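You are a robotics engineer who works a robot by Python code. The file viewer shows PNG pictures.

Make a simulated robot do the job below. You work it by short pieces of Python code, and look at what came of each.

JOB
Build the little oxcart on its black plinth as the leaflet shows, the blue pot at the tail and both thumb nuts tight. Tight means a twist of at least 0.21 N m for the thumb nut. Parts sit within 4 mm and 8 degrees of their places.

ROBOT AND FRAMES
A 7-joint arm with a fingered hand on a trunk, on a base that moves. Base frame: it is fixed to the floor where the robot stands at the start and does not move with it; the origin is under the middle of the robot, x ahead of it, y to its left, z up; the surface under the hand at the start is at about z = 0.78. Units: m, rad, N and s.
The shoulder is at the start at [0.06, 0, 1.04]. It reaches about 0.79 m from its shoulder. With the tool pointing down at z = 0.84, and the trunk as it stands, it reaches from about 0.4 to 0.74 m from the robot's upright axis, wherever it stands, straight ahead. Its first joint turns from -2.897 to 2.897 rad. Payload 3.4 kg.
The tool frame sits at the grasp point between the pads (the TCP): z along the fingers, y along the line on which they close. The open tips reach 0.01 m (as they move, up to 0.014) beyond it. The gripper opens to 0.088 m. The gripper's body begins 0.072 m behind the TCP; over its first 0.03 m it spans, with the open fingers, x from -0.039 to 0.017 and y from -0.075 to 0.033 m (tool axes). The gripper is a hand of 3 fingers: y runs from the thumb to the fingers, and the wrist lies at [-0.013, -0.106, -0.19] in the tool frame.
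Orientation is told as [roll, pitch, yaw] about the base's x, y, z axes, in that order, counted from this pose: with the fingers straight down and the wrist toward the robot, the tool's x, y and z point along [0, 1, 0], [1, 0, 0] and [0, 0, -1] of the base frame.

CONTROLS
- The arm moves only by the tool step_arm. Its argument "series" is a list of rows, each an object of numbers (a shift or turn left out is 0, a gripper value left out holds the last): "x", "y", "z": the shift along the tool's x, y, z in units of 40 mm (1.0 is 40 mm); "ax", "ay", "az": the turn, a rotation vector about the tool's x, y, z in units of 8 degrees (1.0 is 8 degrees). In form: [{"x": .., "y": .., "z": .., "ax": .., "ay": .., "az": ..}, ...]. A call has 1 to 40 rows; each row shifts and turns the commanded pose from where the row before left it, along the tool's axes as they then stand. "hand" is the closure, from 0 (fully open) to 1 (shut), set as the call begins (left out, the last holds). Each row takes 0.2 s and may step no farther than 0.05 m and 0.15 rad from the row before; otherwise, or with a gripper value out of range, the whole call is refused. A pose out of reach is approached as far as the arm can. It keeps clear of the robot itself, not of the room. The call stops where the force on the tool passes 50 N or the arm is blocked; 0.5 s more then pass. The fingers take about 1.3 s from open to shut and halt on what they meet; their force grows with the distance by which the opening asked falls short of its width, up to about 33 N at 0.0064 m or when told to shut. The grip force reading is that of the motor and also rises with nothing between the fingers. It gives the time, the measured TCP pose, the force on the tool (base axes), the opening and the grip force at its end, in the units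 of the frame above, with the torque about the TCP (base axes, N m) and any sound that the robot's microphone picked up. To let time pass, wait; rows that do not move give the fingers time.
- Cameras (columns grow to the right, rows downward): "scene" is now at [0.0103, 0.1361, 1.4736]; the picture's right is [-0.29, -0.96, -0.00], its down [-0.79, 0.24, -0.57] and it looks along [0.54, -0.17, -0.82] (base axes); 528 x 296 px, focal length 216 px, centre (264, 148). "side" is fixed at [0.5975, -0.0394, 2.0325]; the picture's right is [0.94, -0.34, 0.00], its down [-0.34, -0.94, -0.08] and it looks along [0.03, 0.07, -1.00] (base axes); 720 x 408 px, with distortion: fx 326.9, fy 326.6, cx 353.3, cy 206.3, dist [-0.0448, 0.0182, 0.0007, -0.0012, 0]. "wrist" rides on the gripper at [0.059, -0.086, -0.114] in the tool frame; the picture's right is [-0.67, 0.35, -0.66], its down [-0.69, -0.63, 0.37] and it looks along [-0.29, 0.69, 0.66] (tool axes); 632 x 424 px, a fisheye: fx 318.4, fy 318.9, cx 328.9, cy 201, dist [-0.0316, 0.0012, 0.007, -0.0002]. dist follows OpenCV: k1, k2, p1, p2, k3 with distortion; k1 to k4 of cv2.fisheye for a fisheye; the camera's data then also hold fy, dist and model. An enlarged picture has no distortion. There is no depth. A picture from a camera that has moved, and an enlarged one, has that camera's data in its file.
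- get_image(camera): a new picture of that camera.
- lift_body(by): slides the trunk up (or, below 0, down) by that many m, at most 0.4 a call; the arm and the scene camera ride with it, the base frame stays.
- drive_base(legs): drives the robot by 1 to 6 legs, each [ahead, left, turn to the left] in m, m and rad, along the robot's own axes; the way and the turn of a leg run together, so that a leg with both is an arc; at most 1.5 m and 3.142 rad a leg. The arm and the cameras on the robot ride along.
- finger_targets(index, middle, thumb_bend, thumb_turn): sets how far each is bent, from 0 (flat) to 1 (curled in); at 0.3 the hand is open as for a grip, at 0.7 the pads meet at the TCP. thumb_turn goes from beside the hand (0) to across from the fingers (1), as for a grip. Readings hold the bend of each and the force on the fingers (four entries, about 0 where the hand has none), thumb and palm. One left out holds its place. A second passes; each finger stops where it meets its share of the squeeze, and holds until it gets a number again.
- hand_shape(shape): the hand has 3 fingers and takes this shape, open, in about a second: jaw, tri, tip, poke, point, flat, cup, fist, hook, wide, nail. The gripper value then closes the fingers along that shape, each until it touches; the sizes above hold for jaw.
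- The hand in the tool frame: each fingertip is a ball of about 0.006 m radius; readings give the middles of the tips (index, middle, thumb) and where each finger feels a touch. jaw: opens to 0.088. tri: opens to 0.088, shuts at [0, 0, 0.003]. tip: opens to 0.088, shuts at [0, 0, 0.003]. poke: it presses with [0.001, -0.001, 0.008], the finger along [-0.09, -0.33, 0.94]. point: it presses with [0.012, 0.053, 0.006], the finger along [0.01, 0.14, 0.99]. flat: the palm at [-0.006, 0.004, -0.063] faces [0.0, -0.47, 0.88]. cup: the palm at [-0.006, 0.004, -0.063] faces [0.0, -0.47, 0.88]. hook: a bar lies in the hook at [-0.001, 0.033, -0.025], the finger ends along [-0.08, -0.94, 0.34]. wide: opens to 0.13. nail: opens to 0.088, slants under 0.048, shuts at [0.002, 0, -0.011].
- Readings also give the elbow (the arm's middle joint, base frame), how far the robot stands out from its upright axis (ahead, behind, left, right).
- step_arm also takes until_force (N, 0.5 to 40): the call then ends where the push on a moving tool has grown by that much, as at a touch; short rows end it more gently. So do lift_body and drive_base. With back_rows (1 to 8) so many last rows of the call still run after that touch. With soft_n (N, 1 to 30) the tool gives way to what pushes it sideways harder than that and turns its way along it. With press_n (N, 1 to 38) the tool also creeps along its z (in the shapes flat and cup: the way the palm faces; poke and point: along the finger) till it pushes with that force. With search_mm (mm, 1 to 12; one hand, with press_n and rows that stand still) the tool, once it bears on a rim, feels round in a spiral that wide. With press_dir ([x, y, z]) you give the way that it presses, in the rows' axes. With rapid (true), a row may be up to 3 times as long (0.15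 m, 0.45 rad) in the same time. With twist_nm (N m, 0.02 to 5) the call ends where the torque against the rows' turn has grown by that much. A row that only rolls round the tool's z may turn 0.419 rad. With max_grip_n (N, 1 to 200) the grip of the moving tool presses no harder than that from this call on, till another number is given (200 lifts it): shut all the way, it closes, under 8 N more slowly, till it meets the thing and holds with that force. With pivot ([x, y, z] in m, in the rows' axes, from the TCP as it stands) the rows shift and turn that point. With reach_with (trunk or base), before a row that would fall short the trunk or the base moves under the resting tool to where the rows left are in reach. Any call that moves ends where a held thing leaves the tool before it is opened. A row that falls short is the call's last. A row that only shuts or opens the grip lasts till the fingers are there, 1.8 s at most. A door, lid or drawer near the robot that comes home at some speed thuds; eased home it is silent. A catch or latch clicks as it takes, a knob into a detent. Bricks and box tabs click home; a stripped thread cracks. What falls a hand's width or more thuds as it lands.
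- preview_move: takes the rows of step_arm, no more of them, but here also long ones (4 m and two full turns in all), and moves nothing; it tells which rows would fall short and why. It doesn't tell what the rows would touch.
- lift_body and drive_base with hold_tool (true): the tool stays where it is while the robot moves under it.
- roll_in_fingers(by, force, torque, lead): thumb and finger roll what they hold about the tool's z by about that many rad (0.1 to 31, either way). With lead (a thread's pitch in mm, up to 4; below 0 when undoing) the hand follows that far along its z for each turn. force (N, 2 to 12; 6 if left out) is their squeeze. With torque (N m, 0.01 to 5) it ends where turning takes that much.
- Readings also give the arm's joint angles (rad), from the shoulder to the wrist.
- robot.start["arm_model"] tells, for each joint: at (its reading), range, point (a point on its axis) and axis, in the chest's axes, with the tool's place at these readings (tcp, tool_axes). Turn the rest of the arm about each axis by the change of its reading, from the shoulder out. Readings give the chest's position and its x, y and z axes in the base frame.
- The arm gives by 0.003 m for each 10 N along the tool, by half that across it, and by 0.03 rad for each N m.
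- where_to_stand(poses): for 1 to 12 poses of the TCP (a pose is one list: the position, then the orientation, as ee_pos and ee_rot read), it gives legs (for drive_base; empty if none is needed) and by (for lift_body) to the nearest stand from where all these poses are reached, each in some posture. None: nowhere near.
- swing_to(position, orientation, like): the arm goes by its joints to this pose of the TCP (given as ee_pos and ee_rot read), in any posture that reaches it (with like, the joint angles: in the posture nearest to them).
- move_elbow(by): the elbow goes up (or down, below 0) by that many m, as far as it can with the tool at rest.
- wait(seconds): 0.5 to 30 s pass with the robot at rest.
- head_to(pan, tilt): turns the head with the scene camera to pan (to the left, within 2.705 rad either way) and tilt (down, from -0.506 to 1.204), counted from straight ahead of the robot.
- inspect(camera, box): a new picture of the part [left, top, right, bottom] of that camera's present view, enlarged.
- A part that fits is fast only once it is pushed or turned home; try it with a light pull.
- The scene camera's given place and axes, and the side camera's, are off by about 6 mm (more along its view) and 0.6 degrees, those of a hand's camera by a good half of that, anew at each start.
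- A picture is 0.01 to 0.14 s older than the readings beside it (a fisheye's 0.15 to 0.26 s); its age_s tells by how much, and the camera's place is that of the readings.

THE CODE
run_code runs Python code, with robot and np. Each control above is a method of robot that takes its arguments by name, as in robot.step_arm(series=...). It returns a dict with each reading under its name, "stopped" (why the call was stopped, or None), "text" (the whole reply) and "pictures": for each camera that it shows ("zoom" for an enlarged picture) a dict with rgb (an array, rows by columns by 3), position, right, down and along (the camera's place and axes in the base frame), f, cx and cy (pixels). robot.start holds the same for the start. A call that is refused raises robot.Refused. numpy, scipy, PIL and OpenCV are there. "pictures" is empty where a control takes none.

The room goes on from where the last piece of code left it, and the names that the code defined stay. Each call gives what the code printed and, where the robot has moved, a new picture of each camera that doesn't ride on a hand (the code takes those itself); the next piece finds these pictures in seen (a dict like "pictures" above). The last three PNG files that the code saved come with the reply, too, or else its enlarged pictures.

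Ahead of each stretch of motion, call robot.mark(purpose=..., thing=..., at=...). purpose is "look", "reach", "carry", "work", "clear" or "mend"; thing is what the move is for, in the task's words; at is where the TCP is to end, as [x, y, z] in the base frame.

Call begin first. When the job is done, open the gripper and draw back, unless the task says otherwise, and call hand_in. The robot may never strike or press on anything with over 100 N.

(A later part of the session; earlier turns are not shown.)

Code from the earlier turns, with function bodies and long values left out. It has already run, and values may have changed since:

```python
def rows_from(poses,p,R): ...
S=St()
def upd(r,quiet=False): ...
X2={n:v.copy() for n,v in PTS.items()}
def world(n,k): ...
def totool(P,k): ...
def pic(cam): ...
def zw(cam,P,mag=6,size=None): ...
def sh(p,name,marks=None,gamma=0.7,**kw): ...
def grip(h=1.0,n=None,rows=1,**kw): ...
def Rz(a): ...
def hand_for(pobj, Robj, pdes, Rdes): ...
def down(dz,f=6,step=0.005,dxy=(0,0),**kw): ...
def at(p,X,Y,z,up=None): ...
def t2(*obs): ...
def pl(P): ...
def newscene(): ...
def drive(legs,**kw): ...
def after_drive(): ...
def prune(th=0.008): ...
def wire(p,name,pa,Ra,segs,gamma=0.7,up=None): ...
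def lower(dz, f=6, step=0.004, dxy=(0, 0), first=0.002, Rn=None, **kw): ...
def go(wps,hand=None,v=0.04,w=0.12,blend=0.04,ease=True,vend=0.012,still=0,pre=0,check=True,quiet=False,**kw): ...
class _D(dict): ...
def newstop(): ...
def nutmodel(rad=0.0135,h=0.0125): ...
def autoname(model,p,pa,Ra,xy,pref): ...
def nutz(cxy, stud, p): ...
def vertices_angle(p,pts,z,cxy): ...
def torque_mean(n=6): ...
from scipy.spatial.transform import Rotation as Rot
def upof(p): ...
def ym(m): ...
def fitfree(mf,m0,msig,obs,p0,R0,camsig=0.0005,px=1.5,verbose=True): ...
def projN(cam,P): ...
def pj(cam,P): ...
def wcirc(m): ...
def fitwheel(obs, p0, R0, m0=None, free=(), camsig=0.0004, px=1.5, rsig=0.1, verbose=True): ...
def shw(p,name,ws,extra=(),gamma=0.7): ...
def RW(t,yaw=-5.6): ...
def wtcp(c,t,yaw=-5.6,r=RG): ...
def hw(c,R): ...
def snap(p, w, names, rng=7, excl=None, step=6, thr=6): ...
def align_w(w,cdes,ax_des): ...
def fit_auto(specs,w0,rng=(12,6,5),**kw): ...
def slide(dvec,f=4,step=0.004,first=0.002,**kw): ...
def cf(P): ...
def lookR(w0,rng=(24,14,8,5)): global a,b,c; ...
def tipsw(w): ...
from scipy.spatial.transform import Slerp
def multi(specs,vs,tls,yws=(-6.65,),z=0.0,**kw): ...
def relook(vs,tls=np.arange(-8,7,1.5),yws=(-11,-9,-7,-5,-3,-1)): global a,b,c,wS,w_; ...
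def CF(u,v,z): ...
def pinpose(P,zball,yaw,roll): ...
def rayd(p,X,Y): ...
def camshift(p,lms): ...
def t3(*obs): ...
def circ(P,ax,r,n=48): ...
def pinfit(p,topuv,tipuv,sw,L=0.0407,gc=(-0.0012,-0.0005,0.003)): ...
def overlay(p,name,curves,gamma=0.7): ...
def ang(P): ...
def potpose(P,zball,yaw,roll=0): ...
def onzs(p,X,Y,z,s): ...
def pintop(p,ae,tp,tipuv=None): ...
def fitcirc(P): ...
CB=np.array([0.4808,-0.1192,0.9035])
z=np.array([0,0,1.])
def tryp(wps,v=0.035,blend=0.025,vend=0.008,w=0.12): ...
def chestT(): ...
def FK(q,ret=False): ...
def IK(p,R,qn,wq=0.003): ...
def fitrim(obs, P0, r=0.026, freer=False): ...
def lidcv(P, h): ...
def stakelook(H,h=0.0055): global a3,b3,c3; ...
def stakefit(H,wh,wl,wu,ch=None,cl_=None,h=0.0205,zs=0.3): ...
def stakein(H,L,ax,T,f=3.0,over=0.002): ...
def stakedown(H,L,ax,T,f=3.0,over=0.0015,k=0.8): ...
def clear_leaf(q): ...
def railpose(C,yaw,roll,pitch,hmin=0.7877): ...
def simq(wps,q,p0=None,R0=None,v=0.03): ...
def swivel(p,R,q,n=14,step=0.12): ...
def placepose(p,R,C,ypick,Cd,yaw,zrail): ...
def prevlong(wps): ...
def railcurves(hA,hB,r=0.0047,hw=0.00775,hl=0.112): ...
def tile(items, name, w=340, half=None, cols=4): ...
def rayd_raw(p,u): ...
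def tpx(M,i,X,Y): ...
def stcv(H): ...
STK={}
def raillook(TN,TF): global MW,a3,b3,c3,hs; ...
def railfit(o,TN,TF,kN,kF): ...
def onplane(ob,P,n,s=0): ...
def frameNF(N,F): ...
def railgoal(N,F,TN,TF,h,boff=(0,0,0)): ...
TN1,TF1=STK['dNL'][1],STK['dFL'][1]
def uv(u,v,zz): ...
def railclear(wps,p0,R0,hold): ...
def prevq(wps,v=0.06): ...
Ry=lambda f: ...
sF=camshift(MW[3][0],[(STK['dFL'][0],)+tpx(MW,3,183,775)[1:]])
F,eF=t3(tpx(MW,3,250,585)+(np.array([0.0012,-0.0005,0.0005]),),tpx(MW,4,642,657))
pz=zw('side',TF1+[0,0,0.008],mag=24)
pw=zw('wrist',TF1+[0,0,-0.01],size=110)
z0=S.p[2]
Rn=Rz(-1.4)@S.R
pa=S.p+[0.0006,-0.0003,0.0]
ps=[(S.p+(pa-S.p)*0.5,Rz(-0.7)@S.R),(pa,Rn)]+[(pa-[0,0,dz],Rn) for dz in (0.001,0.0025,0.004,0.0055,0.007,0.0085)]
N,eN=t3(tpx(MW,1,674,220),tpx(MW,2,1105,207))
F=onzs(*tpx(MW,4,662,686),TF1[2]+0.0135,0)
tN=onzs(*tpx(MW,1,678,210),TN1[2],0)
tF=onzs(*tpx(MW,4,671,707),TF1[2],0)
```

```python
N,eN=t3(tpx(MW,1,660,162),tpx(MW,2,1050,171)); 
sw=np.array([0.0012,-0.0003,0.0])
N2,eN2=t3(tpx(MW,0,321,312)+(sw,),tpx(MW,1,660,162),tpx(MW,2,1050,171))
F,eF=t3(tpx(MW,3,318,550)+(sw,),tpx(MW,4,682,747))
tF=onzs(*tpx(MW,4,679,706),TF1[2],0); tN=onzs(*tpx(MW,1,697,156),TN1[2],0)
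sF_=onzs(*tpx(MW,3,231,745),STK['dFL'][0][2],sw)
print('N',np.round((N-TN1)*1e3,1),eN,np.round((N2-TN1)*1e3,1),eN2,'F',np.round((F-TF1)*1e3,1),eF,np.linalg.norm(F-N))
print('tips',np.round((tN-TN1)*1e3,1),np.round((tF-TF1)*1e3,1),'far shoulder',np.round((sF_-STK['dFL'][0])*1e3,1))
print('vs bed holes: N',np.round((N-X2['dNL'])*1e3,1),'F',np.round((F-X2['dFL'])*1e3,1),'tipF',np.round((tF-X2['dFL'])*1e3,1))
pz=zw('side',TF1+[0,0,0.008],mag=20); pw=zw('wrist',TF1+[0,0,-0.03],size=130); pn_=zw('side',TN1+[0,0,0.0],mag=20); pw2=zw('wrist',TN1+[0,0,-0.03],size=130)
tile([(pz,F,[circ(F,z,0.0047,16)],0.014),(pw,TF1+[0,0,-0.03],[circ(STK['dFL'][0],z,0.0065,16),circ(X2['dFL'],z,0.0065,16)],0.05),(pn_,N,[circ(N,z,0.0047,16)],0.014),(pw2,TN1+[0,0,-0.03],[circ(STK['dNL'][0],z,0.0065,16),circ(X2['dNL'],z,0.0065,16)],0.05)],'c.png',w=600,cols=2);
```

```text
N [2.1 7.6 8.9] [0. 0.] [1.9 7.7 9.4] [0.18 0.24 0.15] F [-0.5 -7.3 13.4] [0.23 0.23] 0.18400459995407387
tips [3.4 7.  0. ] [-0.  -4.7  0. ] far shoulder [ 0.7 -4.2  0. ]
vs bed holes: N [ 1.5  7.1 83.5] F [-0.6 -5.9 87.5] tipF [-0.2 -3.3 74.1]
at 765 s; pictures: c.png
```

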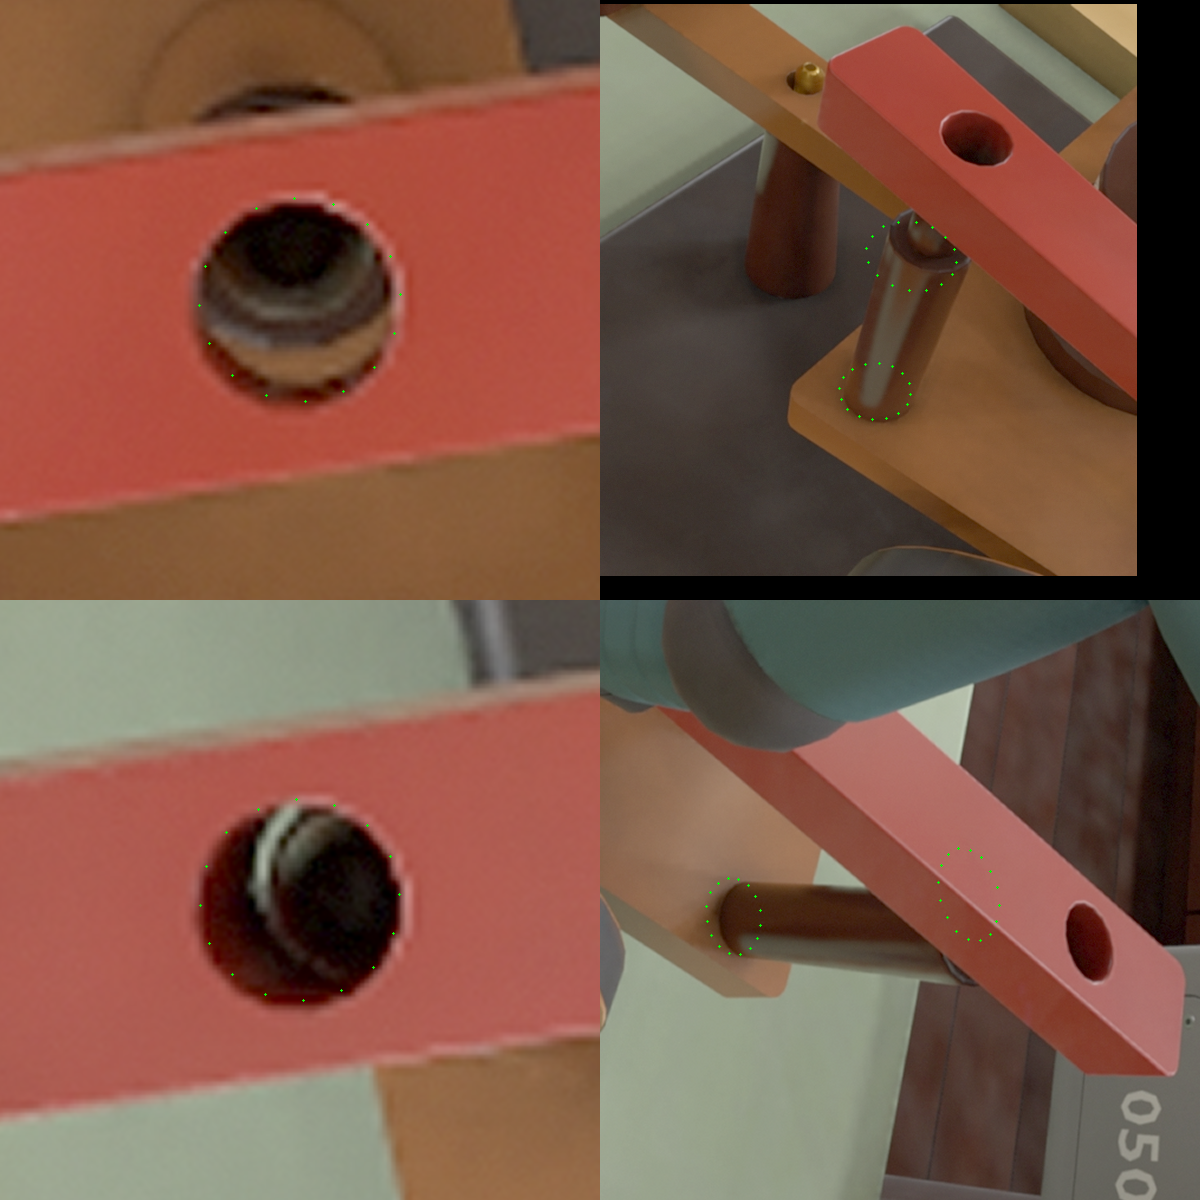

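```python
robot.mark(purpose='mend',thing='rail',at=[float(v) for v in S.p+[-0.0007,0,0.006]])
p0=S.p.copy(); R0=S.R.copy()
ps=[(p0+[-0.0007*f,0,dz],Rz(4.0*f)@R0) for f,dz in ((0.25,0.0003),(0.55,0.001),(0.85,0.0025),(1,0.0045),(1,0.006))]
upd(robot.step_arm(series=rows_from(ps,S.p,S.R))); S.p,S.R=ps[-1]
upd(robot.wait(seconds=0.7)); newstop(); raillook(TN1,TF1); print(hs)
```

```text
t 766.7 stop None pos [0.4873, -0.0597, 0.9918] rot [  7.7   2.8 -94.4] F [0.2, -0.5, -0.3] T [0.0, -0.01, -0.02] gap 0.012 grip 11.1
  q [0.944, 0.452, 1.37, 1.904, -1.04, 1.466, 2.342] ff [6.9, 3.2, 0.1, 0.0, 10.0, 0.1] tips [[0.0042, 0.0109, 0.0037], [-0.0077, 0.011, 0.0031], [0.0, -0.0124, 0.0017]] chest [0.0395, 0.0008, 1.0406]
  > touch: [[0.004, 0.0081, 0.003], [-0.0078, 0.0074, 0.0032], [0.0, -0.0078, 0.0018]]
  > joints allow a turn about the tool's z of: [1.396, -5.061]
t 767.4 stop None pos [0.4873, -0.0597, 0.9918] rot [  7.7   2.8 -94.4] F [0.9, 0.3, 0.3] T [0.0, -0.02, -0.01] gap 0.0111 grip 11.0
  q [0.942, 0.452, 1.37, 1.904, -1.038, 1.466, 2.342] ff [6.6, 3.5, 0.0, 0.0, 10.2, 0.0] tips [[0.0047, 0.0114, 0.0026], [-0.0099, 0.0122, 0.0038], [-0.0002, -0.012, 0.002]] chest [0.0396, 0.0008, 1.0406]
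  > mean force: [0.14, 0.08, -0.2]
  > touch: [[0.0044, 0.0088, 0.0035], [-0.0102, 0.0078, 0.0036], [-0.0016, -0.0081, 0.0023]]
[array([ 0.3972, -0.0529,  0.9958]), array([ 0.5801, -0.0655,  0.9959])]
at 767 s; pictures: scene, side, a.png, b.png
```

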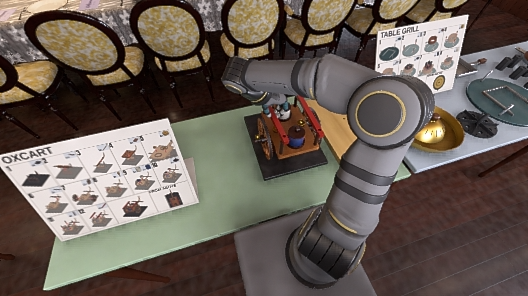

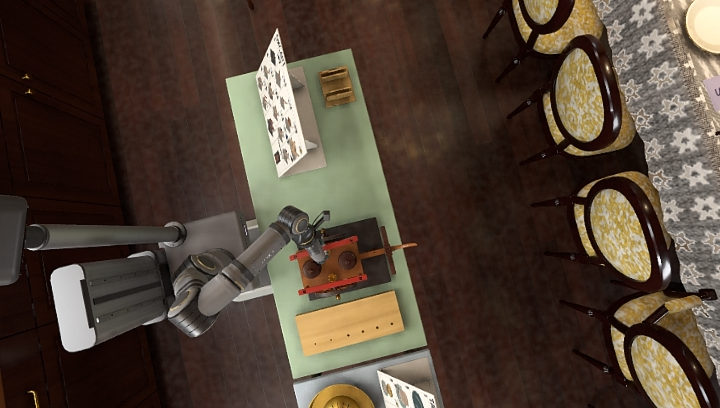

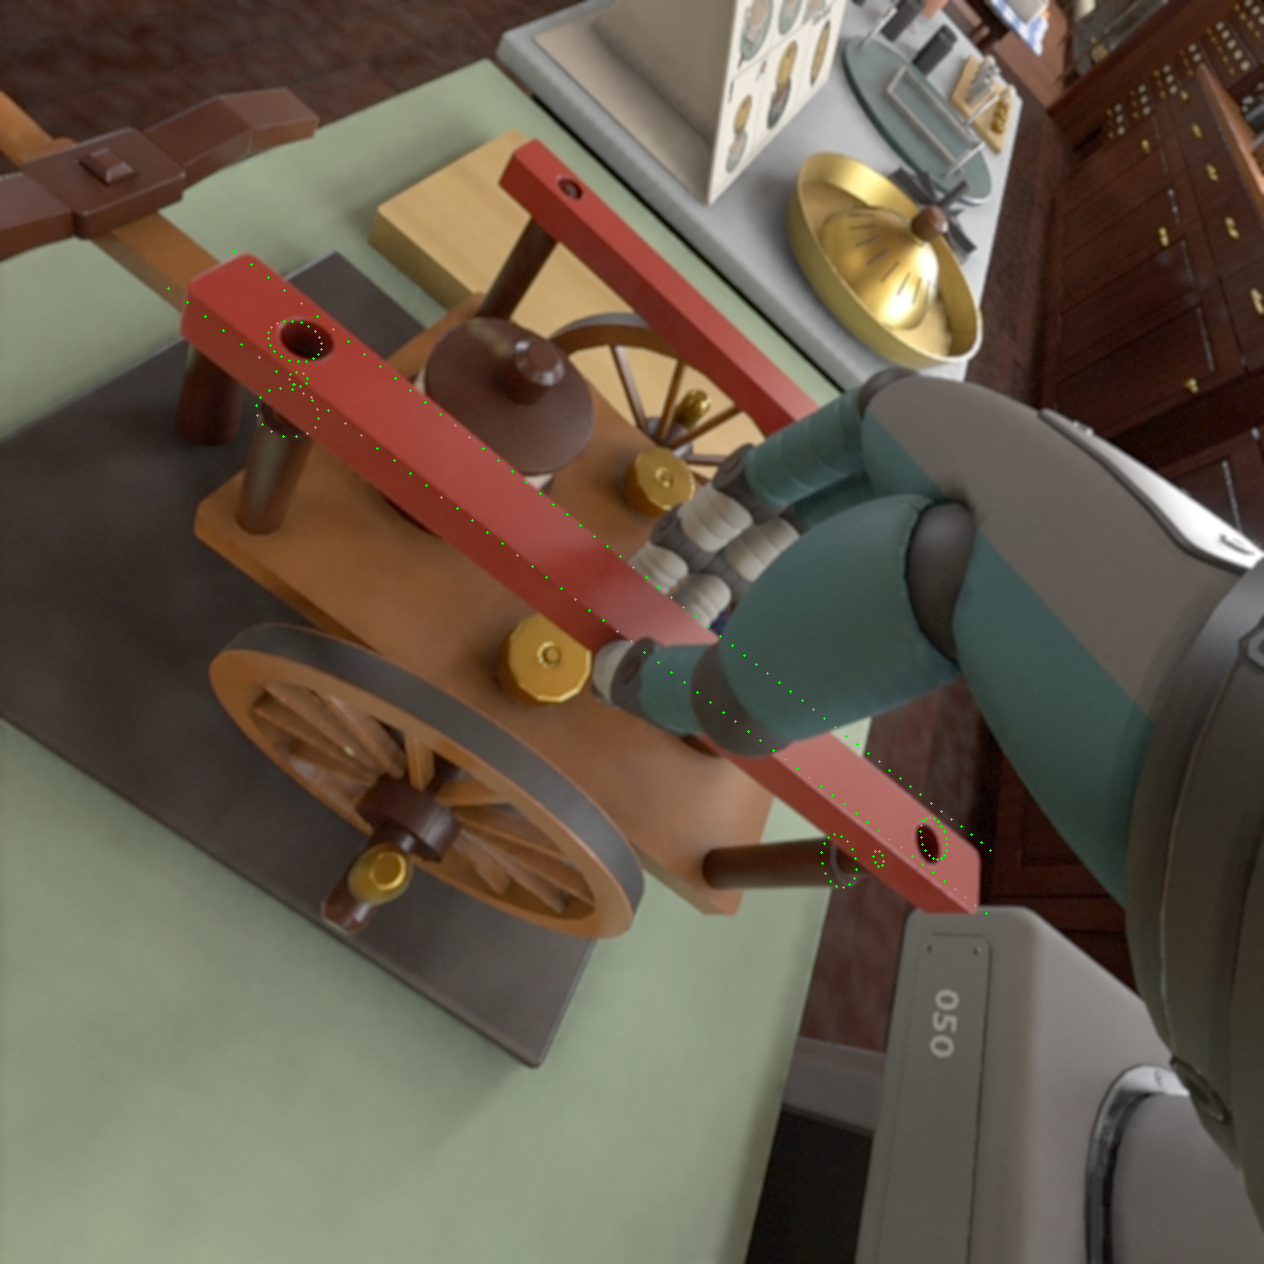

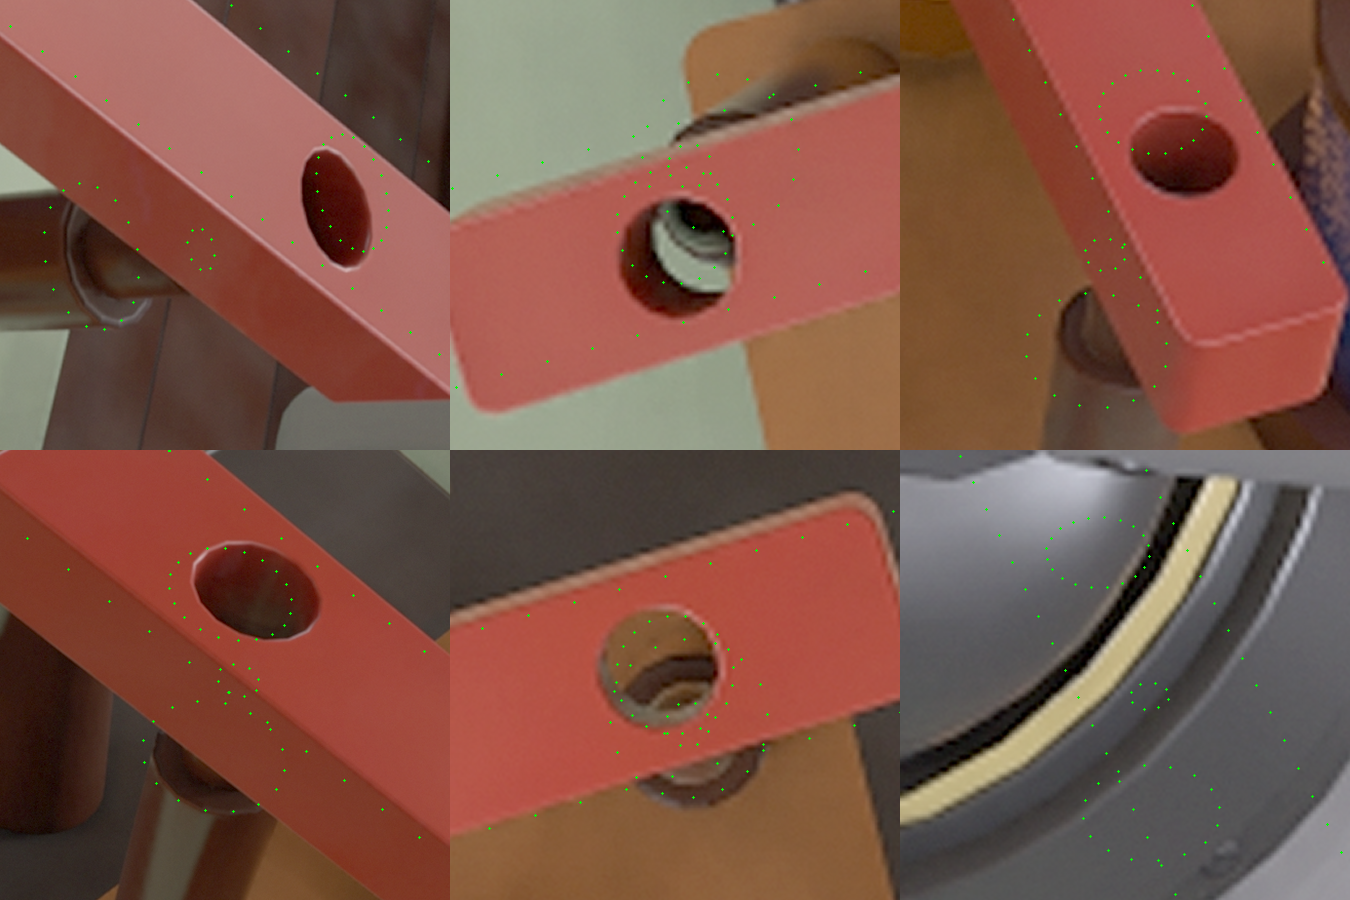

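```python
sw=np.array([0.0012,-0.0003,0.0])
N,eN=t3(tpx(MW,0,336,208)+(sw,),tpx(MW,1,679,254),tpx(MW,2,1184,152))
F,eF=t3(tpx(MW,3,256,590)+(sw,),tpx(MW,4,660,666))
sFc=onzs(*tpx(MW,4,689,731),STK['dFL'][0][2],0)
sNc,e_=t3(tpx(MW,0,112,262)+(sw,),tpx(MW,2,1122,333))
tN=onzs(*tpx(MW,1,706,203),TN1[2],0)
print('N',np.round((N-TN1)*1e3,1),eN,'F',np.round((F-TF1)*1e3,1),eF,np.linalg.norm(F-N))
print('far shoulder',np.round((sFc-STK['dFL'][0])*1e3,1),'near shoulder',np.round((sNc-STK['dNL'][0])*1e3,1),e_,'near tip',np.round((tN-TN1)*1e3,1))
print('hole bottoms',np.round((onzs(*tpx(MW,1,712,230),N[2]-0.014,0)-N)*1e3,1),np.round((onzs(*tpx(MW,4,667,649),F[2]-0.014,0)-F)*1e3,1))
pz=zw('side',TF1+[0,0,0.008],mag=20); pw=zw('wrist',TF1+[0,0,-0.03],size=130); pn_=zw('side',TN1+[0,0,0.0],mag=20); pw2=zw('scene',TN1+[0,0,-0.03],mag=12)
MX=tile([(pz,F,[circ(F,z,0.0047,16),circ(sFc,z,0.0065,20)],0.014),(pw,TF1+[0,0,-0.03],[circ(STK['dFL'][0],z,0.0065,16),circ(X2['dFL'],z,0.0065,16)],0.05),(pn_,N,[circ(N,z,0.0047,16),circ(sNc,z,0.0065,20)],0.014),(pw2,TN1+[0,0,-0.025],[circ(sNc,z,0.0065,16),circ(X2['dNL'],z,0.0065,16)],0.045)],'c.png',w=600,cols=2);
```

```text
N [-1.2 -5.7 13.1] [1.16 0.73 0.57] F [-0.3  5.7 22.8] [0.2 0.2] 0.18425633107427455
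far shoulder [-0.3 -1.  -0. ] near shoulder [-0.2 -1.2  1.7] [1.05 1.05] near tip [ 0.3 -3.3  0. ]
hole bottoms [  1.    0.2 -14. ] [  0.9   0.8 -14. ]
at 767 s; pictures: c.png
```

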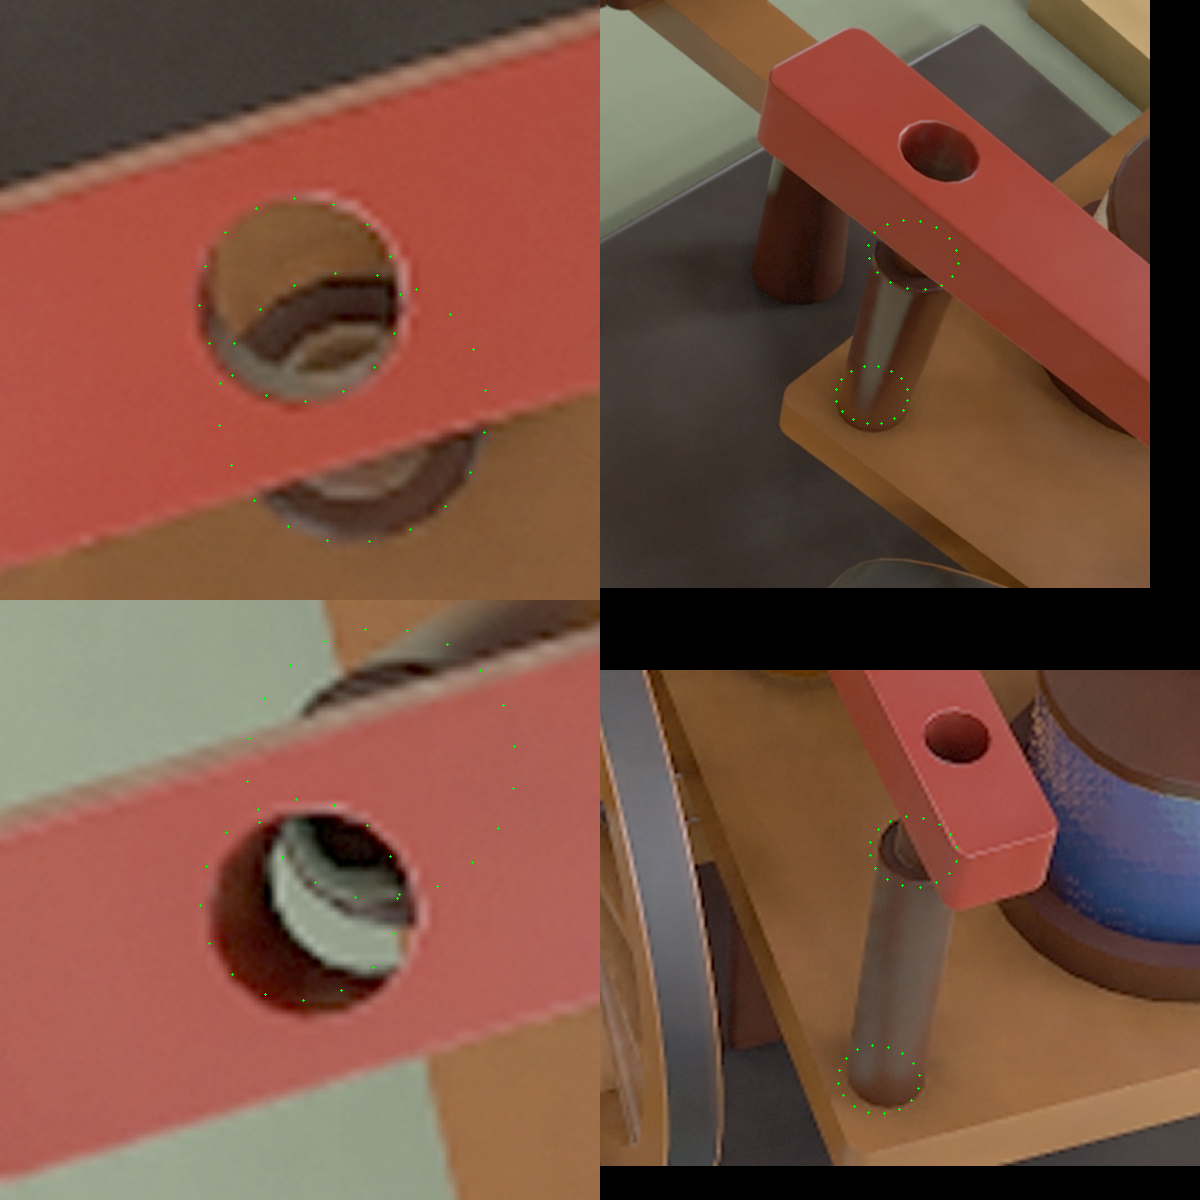

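```python
N=TN1+np.array([-0.8,-6.2,13.0])*1e-3
Nb=N+[0.001,0.0002,-0.014]; Fb=F+[0.0009,0.0008,-0.014]
TN2=TN1+[0.0003,-0.0003,0]; TF2=TF1+[-0.0003,-0.001,0]
po,Ro=frameNF(Nb,Fb); pd,Rd=frameNF(TN2+[0,-0.0005,-0.002],TF2+[0,0.0005,0.002]); pn,Rn=hand_for(po,Ro,pd,Rd)
print(np.round((pn-S.p)*1e3,1),np.degrees(Rot.from_matrix(Rn@S.R.T).as_rotvec()))
HOLD=[S.R.T@(h-S.p) for h in (N,F)]
robot.mark(purpose='mend',thing='rail',at=[float(v) for v in pn])
sl=Slerp([0,1],Rot.from_matrix([S.R,Rn])); p0=S.p.copy()
ps=[(p0+(pn-p0)*f*np.array([1,1,f]),sl(f).as_matrix()) for f in (0.1,0.26,0.45,0.64,0.8,0.92,1.0)]
upd(robot.step_arm(series=rows_from(ps,S.p,S.R))); S.p,S.R=ps[-1]
upd(robot.wait(seconds=0.6)); newstop(); raillook(TN2,TF2); print(hs)
```

```text
[-0.1 -0.9 -3.9] [ 0.1465  1.815  -3.8229]
t 769.1 stop None pos [0.4878, -0.0602, 0.9869] rot [  5.6   2.9 -98.1] F [0.7, -0.3, -0.4] T [-0.01, 0.0, -0.01] gap 0.0116 grip 10.5
  q [0.867, 0.492, 1.306, 1.855, -1.028, 1.529, 2.37] ff [6.8, 3.6, 0.0, 0.1, 10.2, 0.0] tips [[0.0047, 0.0114, 0.0026], [-0.0097, 0.0126, 0.0024], [-0.0008, -0.0125, 0.0005]] chest [0.0397, 0.0008, 1.0406]
  > touch: [[0.0053, 0.0085, 0.0035], [-0.0088, 0.0086, 0.0031], [0.0, -0.0073, 0.0022]]
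  > joints allow a turn about the tool's z of: [1.222, -5.061]
t 769.7 stop None pos [0.4876, -0.0603, 0.987] rot [  5.6   2.9 -98.1] F [0.1, -0.6, -1.2] T [0.01, 0.03, 0.01] gap 0.0116 grip 10.7
  q [0.867, 0.492, 1.306, 1.855, -1.028, 1.529, 2.37] ff [6.9, 3.5, 0.0, 0.0, 10.2, 0.0] tips [[0.0047, 0.0114, 0.0026], [-0.0097, 0.0126, 0.0024], [-0.0008, -0.0125, 0.0005]] chest [0.0396, 0.0008, 1.0406]
  > mean force: [0.57, 0.33, -0.31]
  > touch: [[0.0046, 0.008, 0.0033], [-0.0087, 0.008, 0.0029], [0.0006, -0.0086, 0.0022]]
[array([ 0.3961, -0.05  ,  0.9899]), array([ 0.5787, -0.0714,  0.9936])]
at 770 s; pictures: scene, side, a.png, b.png
```

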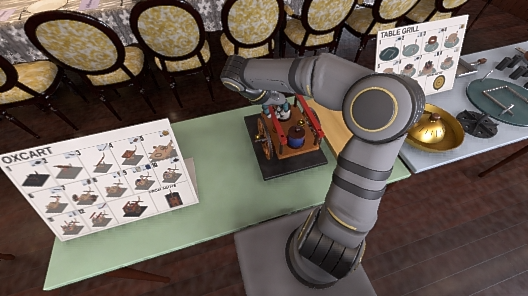

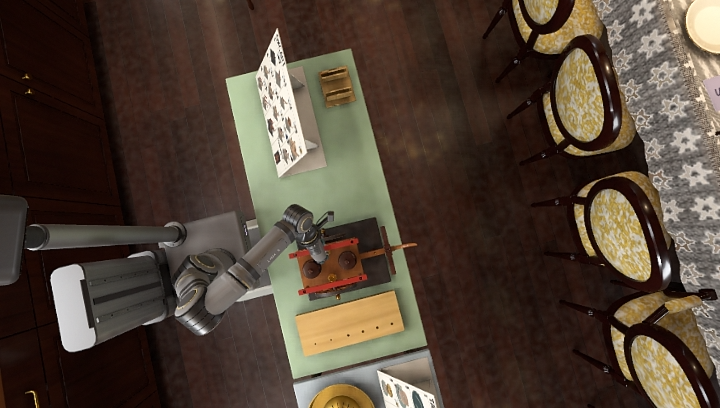

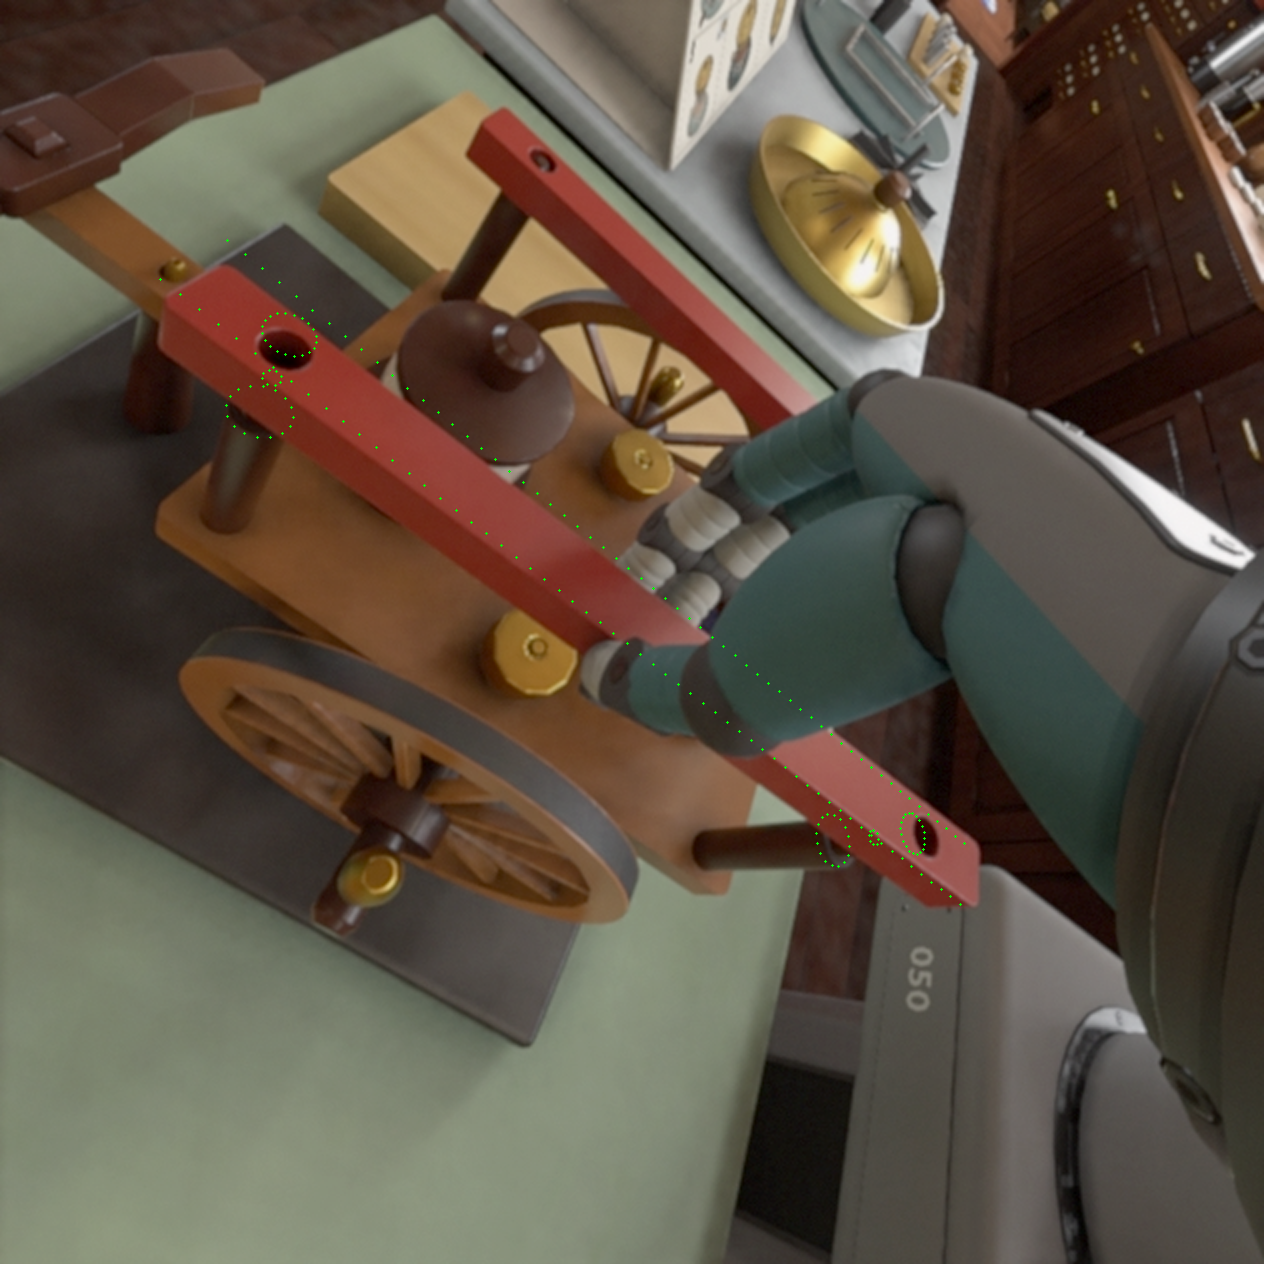

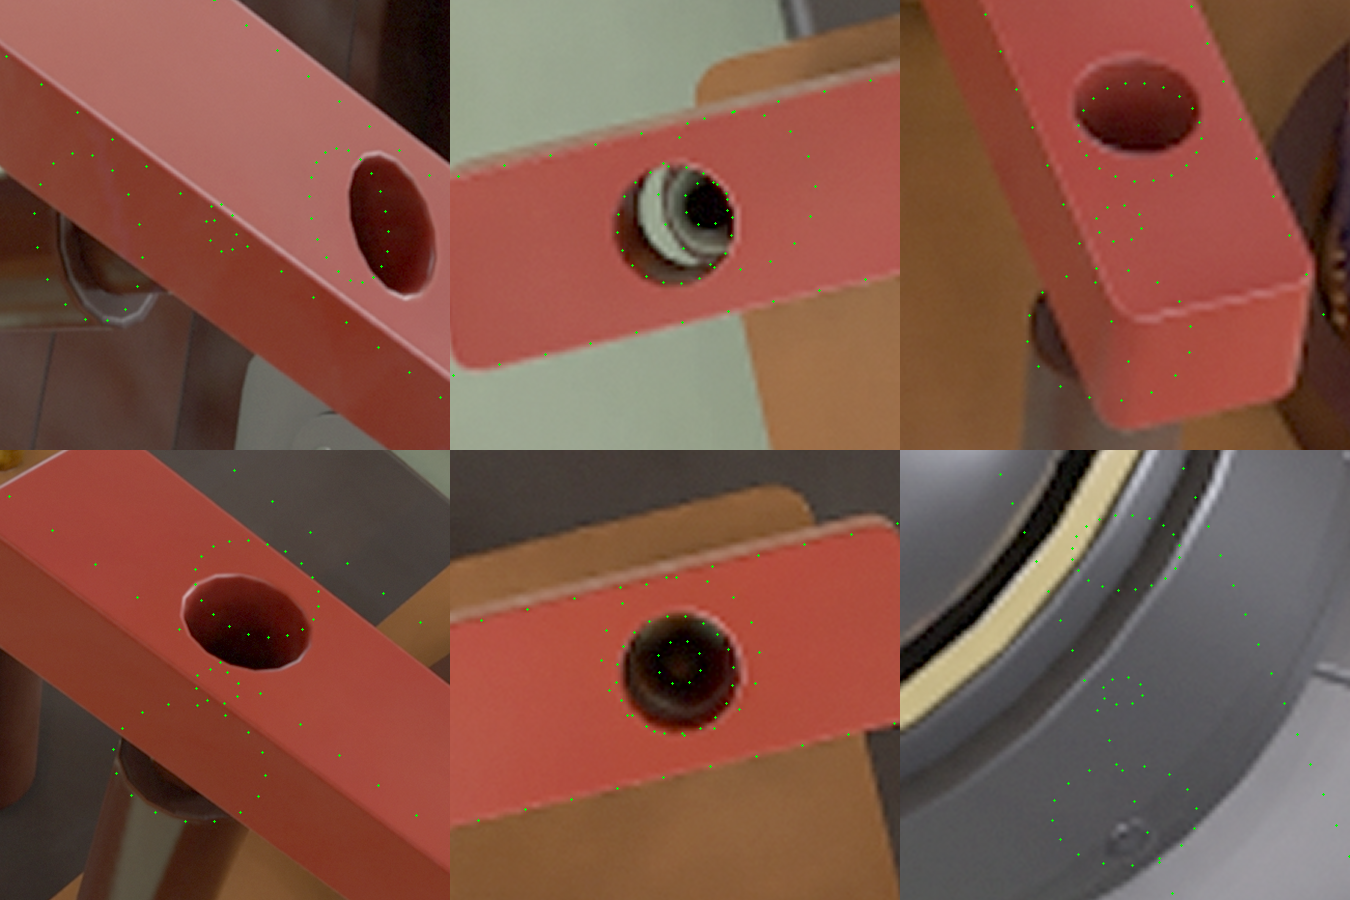

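```python
N,eN=t3(tpx(MW,1,677,225),tpx(MW,2,1137,105)); F,eF=t3(tpx(MW,3,247,622)+(np.array([0.0003,-0.0005,0]),),tpx(MW,4,682,671))
print('N',np.round((N-TN2)*1e3,1),eN,'F',np.round((F-TF2)*1e3,1),eF,'tipN',np.round((onzs(*tpx(MW,1,709,207),TN1[2],0)-TN2)*1e3,1))
HOLD=[S.R.T@(h-S.p) for h in (N,F)]
dep=(N[2]+F[2])/2-0.9778; print(dep)
robot.mark(purpose='carry',thing='rail',at=[float(v) for v in S.p-[0,0,dep]])
z0=S.p[2]; p0=S.p.copy()
dzs=np.r_[0.0007,0.0016,0.0028,0.0042,np.arange(0.006,dep+0.004,0.002)]
r=upd(robot.step_arm(series=rows_from([(p0-[0,0,dz],S.R) for dz in dzs],S.p,S.R),until_force=3.5)); after_drive()
print('down',round((z0-S.p[2])*1e3,1))
upd(robot.wait(seconds=0.5)); newstop(); raillook(TN2,TF2); print(hs)
```

```text
N [ 0.  -0.7 14.6] [0.05 0.05] F [-0.  -0.4 11.3] [0.2 0.2] tipN [ 0.1 -0.4  0. ]
0.012893559028708257
t 772.5 stop stopped in row 10: the force on the tool changed by as much as was asked; the commanded pose now lies on the row's line, as far along as the tool got pos [0.4879, -0.0606, 0.9758] rot [  5.6   2.9 -98.1] F [0.1, 0.8, 2.2] T [-0.02, -0.01, 0.01] gap 0.0117 grip 10.9
  q [0.845, 0.508, 1.276, 1.876, -1.044, 1.504, 2.396] ff [7.6, 3.0, 0.0, 0.1, 10.7, 0.0] tips [[0.0047, 0.0114, 0.0026], [-0.0097, 0.0126, 0.0024], [-0.0008, -0.0125, 0.0005]] chest [0.0395, 0.0008, 1.0405]
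  > touch: [[0.0054, 0.0071, 0.0028], [-0.0095, 0.0081, 0.0031], [0.0008, -0.008, 0.0017]]
  > joints allow a turn about the tool's z of: [1.92, -5.236]
  > stopped in row 10: the force on the tool changed by as much as was asked; the commanded pose now lies on the row's line, as far along as the tool got
cmd [ 0.4893 -0.0603  0.9737] [0.2067 1.8    0.1747]
down 14.2
t 773.1 stop None pos [0.4877, -0.0607, 0.9759] rot [  5.6   2.9 -98.1] F [-0.4, 0.2, 1.4] T [0.0, 0.03, 0.0] gap 0.0117 grip 11.4
  q [0.846, 0.506, 1.278, 1.876, -1.042, 1.504, 2.396] ff [7.6, 3.0, 0.0, 0.1, 10.6, 0.1] tips [[0.0047, 0.0114, 0.0026], [-0.0097, 0.0126, 0.0024], [0.0009, -0.0126, 0.002]] chest [0.0395, 0.0008, 1.0406]
  > mean force: [0.7, -0.03, 1.34]
  > touch: [[0.0047, 0.0069, 0.0029], [-0.009, 0.0079, 0.0029], [0.0013, -0.0079, 0.0022]]
[array([ 0.3982, -0.0499,  0.9782]), array([ 0.5805, -0.0716,  0.9747])]
at 773 s; pictures: scene, side, a.png, b.png
```

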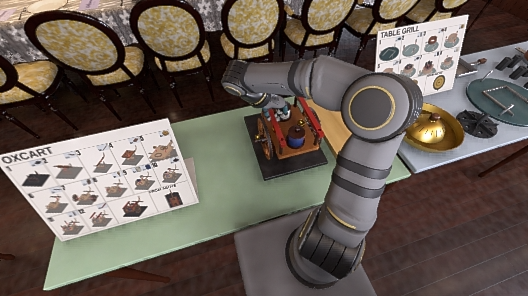

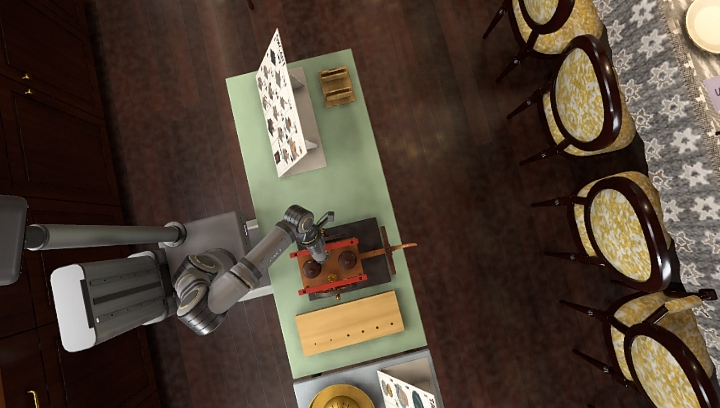

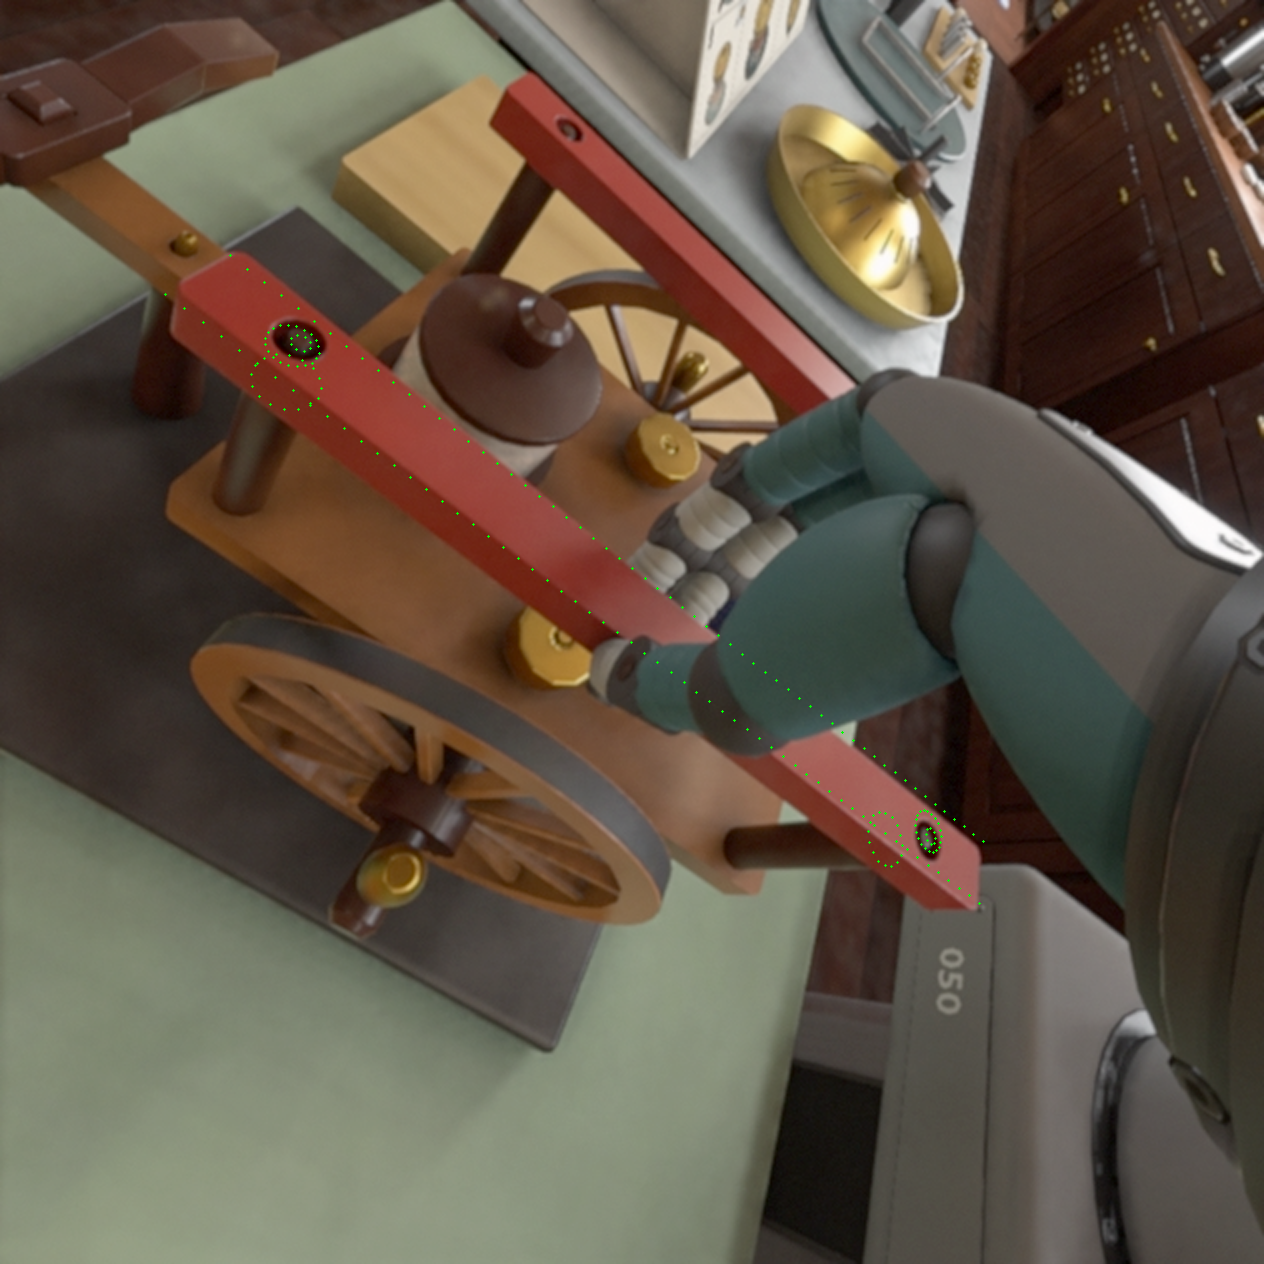

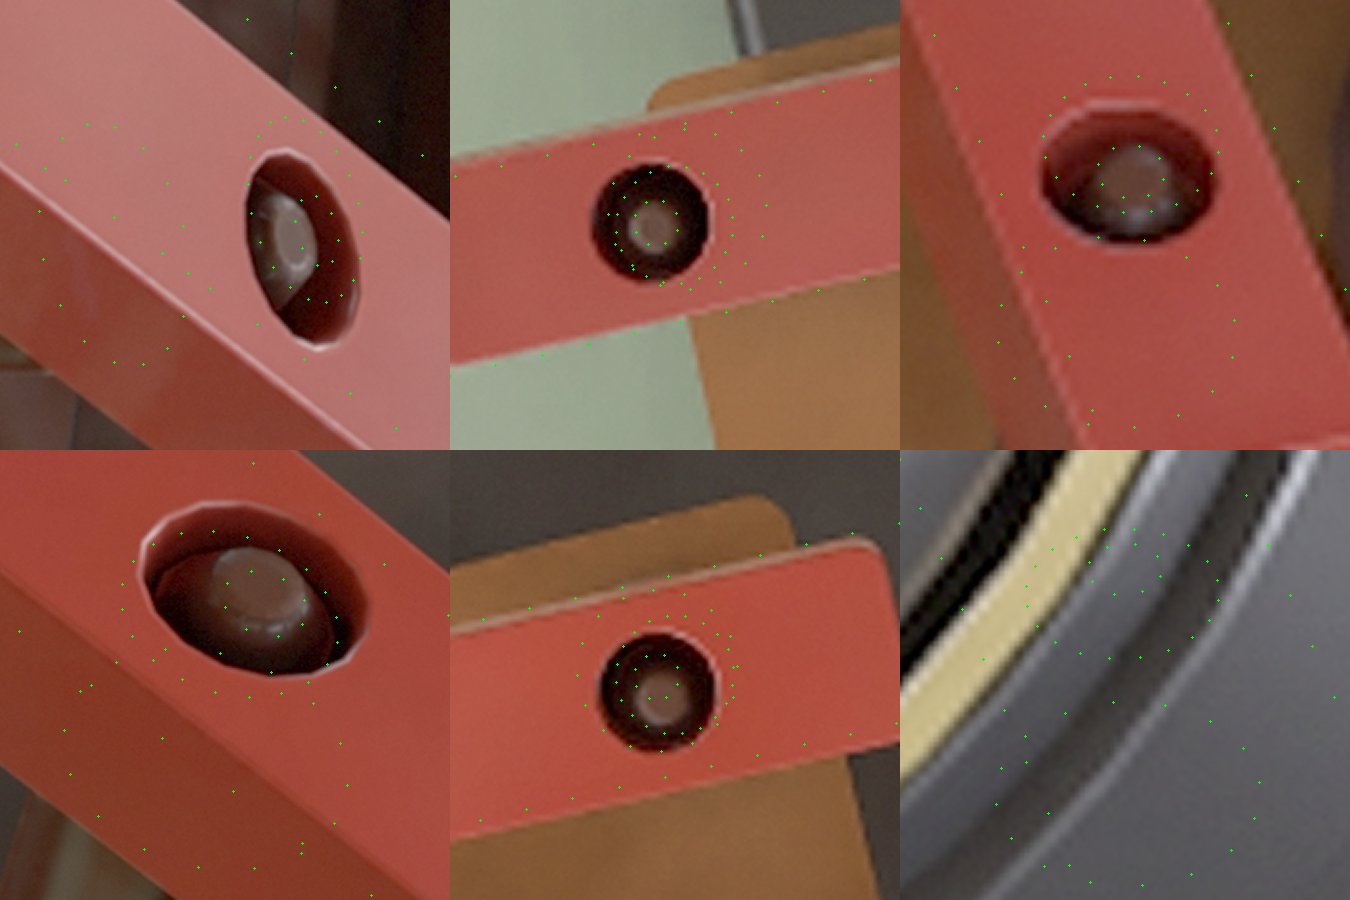

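```python
N,eN=t3(tpx(MW,1,651,222),tpx(MW,2,1128,174)); F=onzs(*tpx(MW,4,658,691),N[2],0)
dN=(N-X2['dNL'])*1e3; dF=(F-X2['dFL'])*1e3; print(np.round(dN,1),eN,np.round(dF,1))
assert np.linalg.norm(dN[:2])<2.6 and np.linalg.norm(dF[:2])<2.6
pend=np.array([0.44,0.08,1.11])
robot.mark(purpose='clear',thing='rail',at=[float(v) for v in pend])
grip(0.62,rows=1)
go([(S.p+[0,0,0.02],None),(S.p+[0,0.003,0.045],None)],v=0.02,vend=0.008,blend=0.01)
go([(S.p+[-0.005,0.02,0.04],None),(pend,None)],hand=0.0,v=0.035,blend=0.03)
upd(robot.wait(seconds=1.0)); newstop()
cS=zw('scene',CB+[0.03,0,0.02],mag=3.6); bS=zw('side',CB+[0.07,0,0.03],mag=4.0); aS=zw('wrist',CB+[0.03,0,0.0],size=330)
sh(cS,'c.png'); sh(bS,'b.png'); sh(aS,'a.png');
```

```text
[-0.6 -0.6 74.9] [0.06 0.06] [-0.7 -0.7 74.7]
t 774.4 stop None pos [0.4877, -0.0607, 0.9755] rot [  5.6   2.9 -98.1] F [0.3, 0.3, 0.2] T [0.02, 0.03, 0.0] gap 0.0314 grip 0.0
  q [0.846, 0.506, 1.276, 1.878, -1.044, 1.504, 2.396] ff [0.0, 0.1, 0.0, 0.0, 0.1, 0.1] tips [[0.0048, 0.0212, 0.003], [-0.0092, 0.0226, 0.0031], [-0.0002, -0.0249, 0.0032]] chest [0.0396, 0.0008, 1.0406]
  > mean force: [0.23, -0.03, 0.69]
  > joints allow a turn about the tool's z of: [1.92, -5.236]
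t 775.7 stop None pos [0.4873, -0.0572, 1.0205] rot [  5.6   2.9 -98.1] F [-0.6, 0.0, -0.1] T [0.01, -0.03, -0.02] gap 0.0322 grip 0.0
  q [0.885, 0.426, 1.33, 1.791, -0.963, 1.569, 2.292] ff [0.0, 0.0, 0.0, 0.0, 0.1, 0.0] tips [[0.0048, 0.0212, 0.003], [-0.01, 0.0223, 0.0029], [-0.0002, -0.0249, 0.0032]] chest [0.0395, 0.0009, 1.0406]
  > joints allow a turn about the tool's z of: [1.047, -4.887]
t 777.5 stop None pos [0.4394, 0.0809, 1.1102] rot [  5.7   2.9 -98.1] F [-0.4, -0.2, -0.5] T [-0.04, 0.01, -0.03] gap 0.0832 grip 0.1
  q [0.494, 0.265, 1.304, 1.566, -0.723, 1.899, 2.405] ff [0.0, 0.0, 0.0, 0.0, 0.1, 0.0] tips [[0.0049, 0.0494, 0.0023], [-0.0105, 0.05, 0.0043], [0.0, -0.0499, 0.0009]] chest [0.0394, 0.0011, 1.0405]
  > joints allow a turn about the tool's z of: [0.349, -0.175]
t 778.5 stop None pos [0.4396, 0.0807, 1.11] rot [  5.6   2.9 -98.1] F [-0.1, -0.2, -0.2] T [-0.01, 0.01, -0.02] gap 0.0832 grip 0.0
  q [0.496, 0.265, 1.306, 1.566, -0.721, 1.899, 2.405] ff [0.0, 0.0, 0.1, 0.0, 0.0, 0.0] tips [[0.0049, 0.0494, 0.0023], [-0.0105, 0.05, 0.0043], [0.0, -0.0499, 0.0009]] chest [0.0395, 0.0011, 1.0406]
  > mean force: [0.19, -0.24, 0.12]
at 778 s; pictures: scene, side, c.png, b.png, a.png
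```

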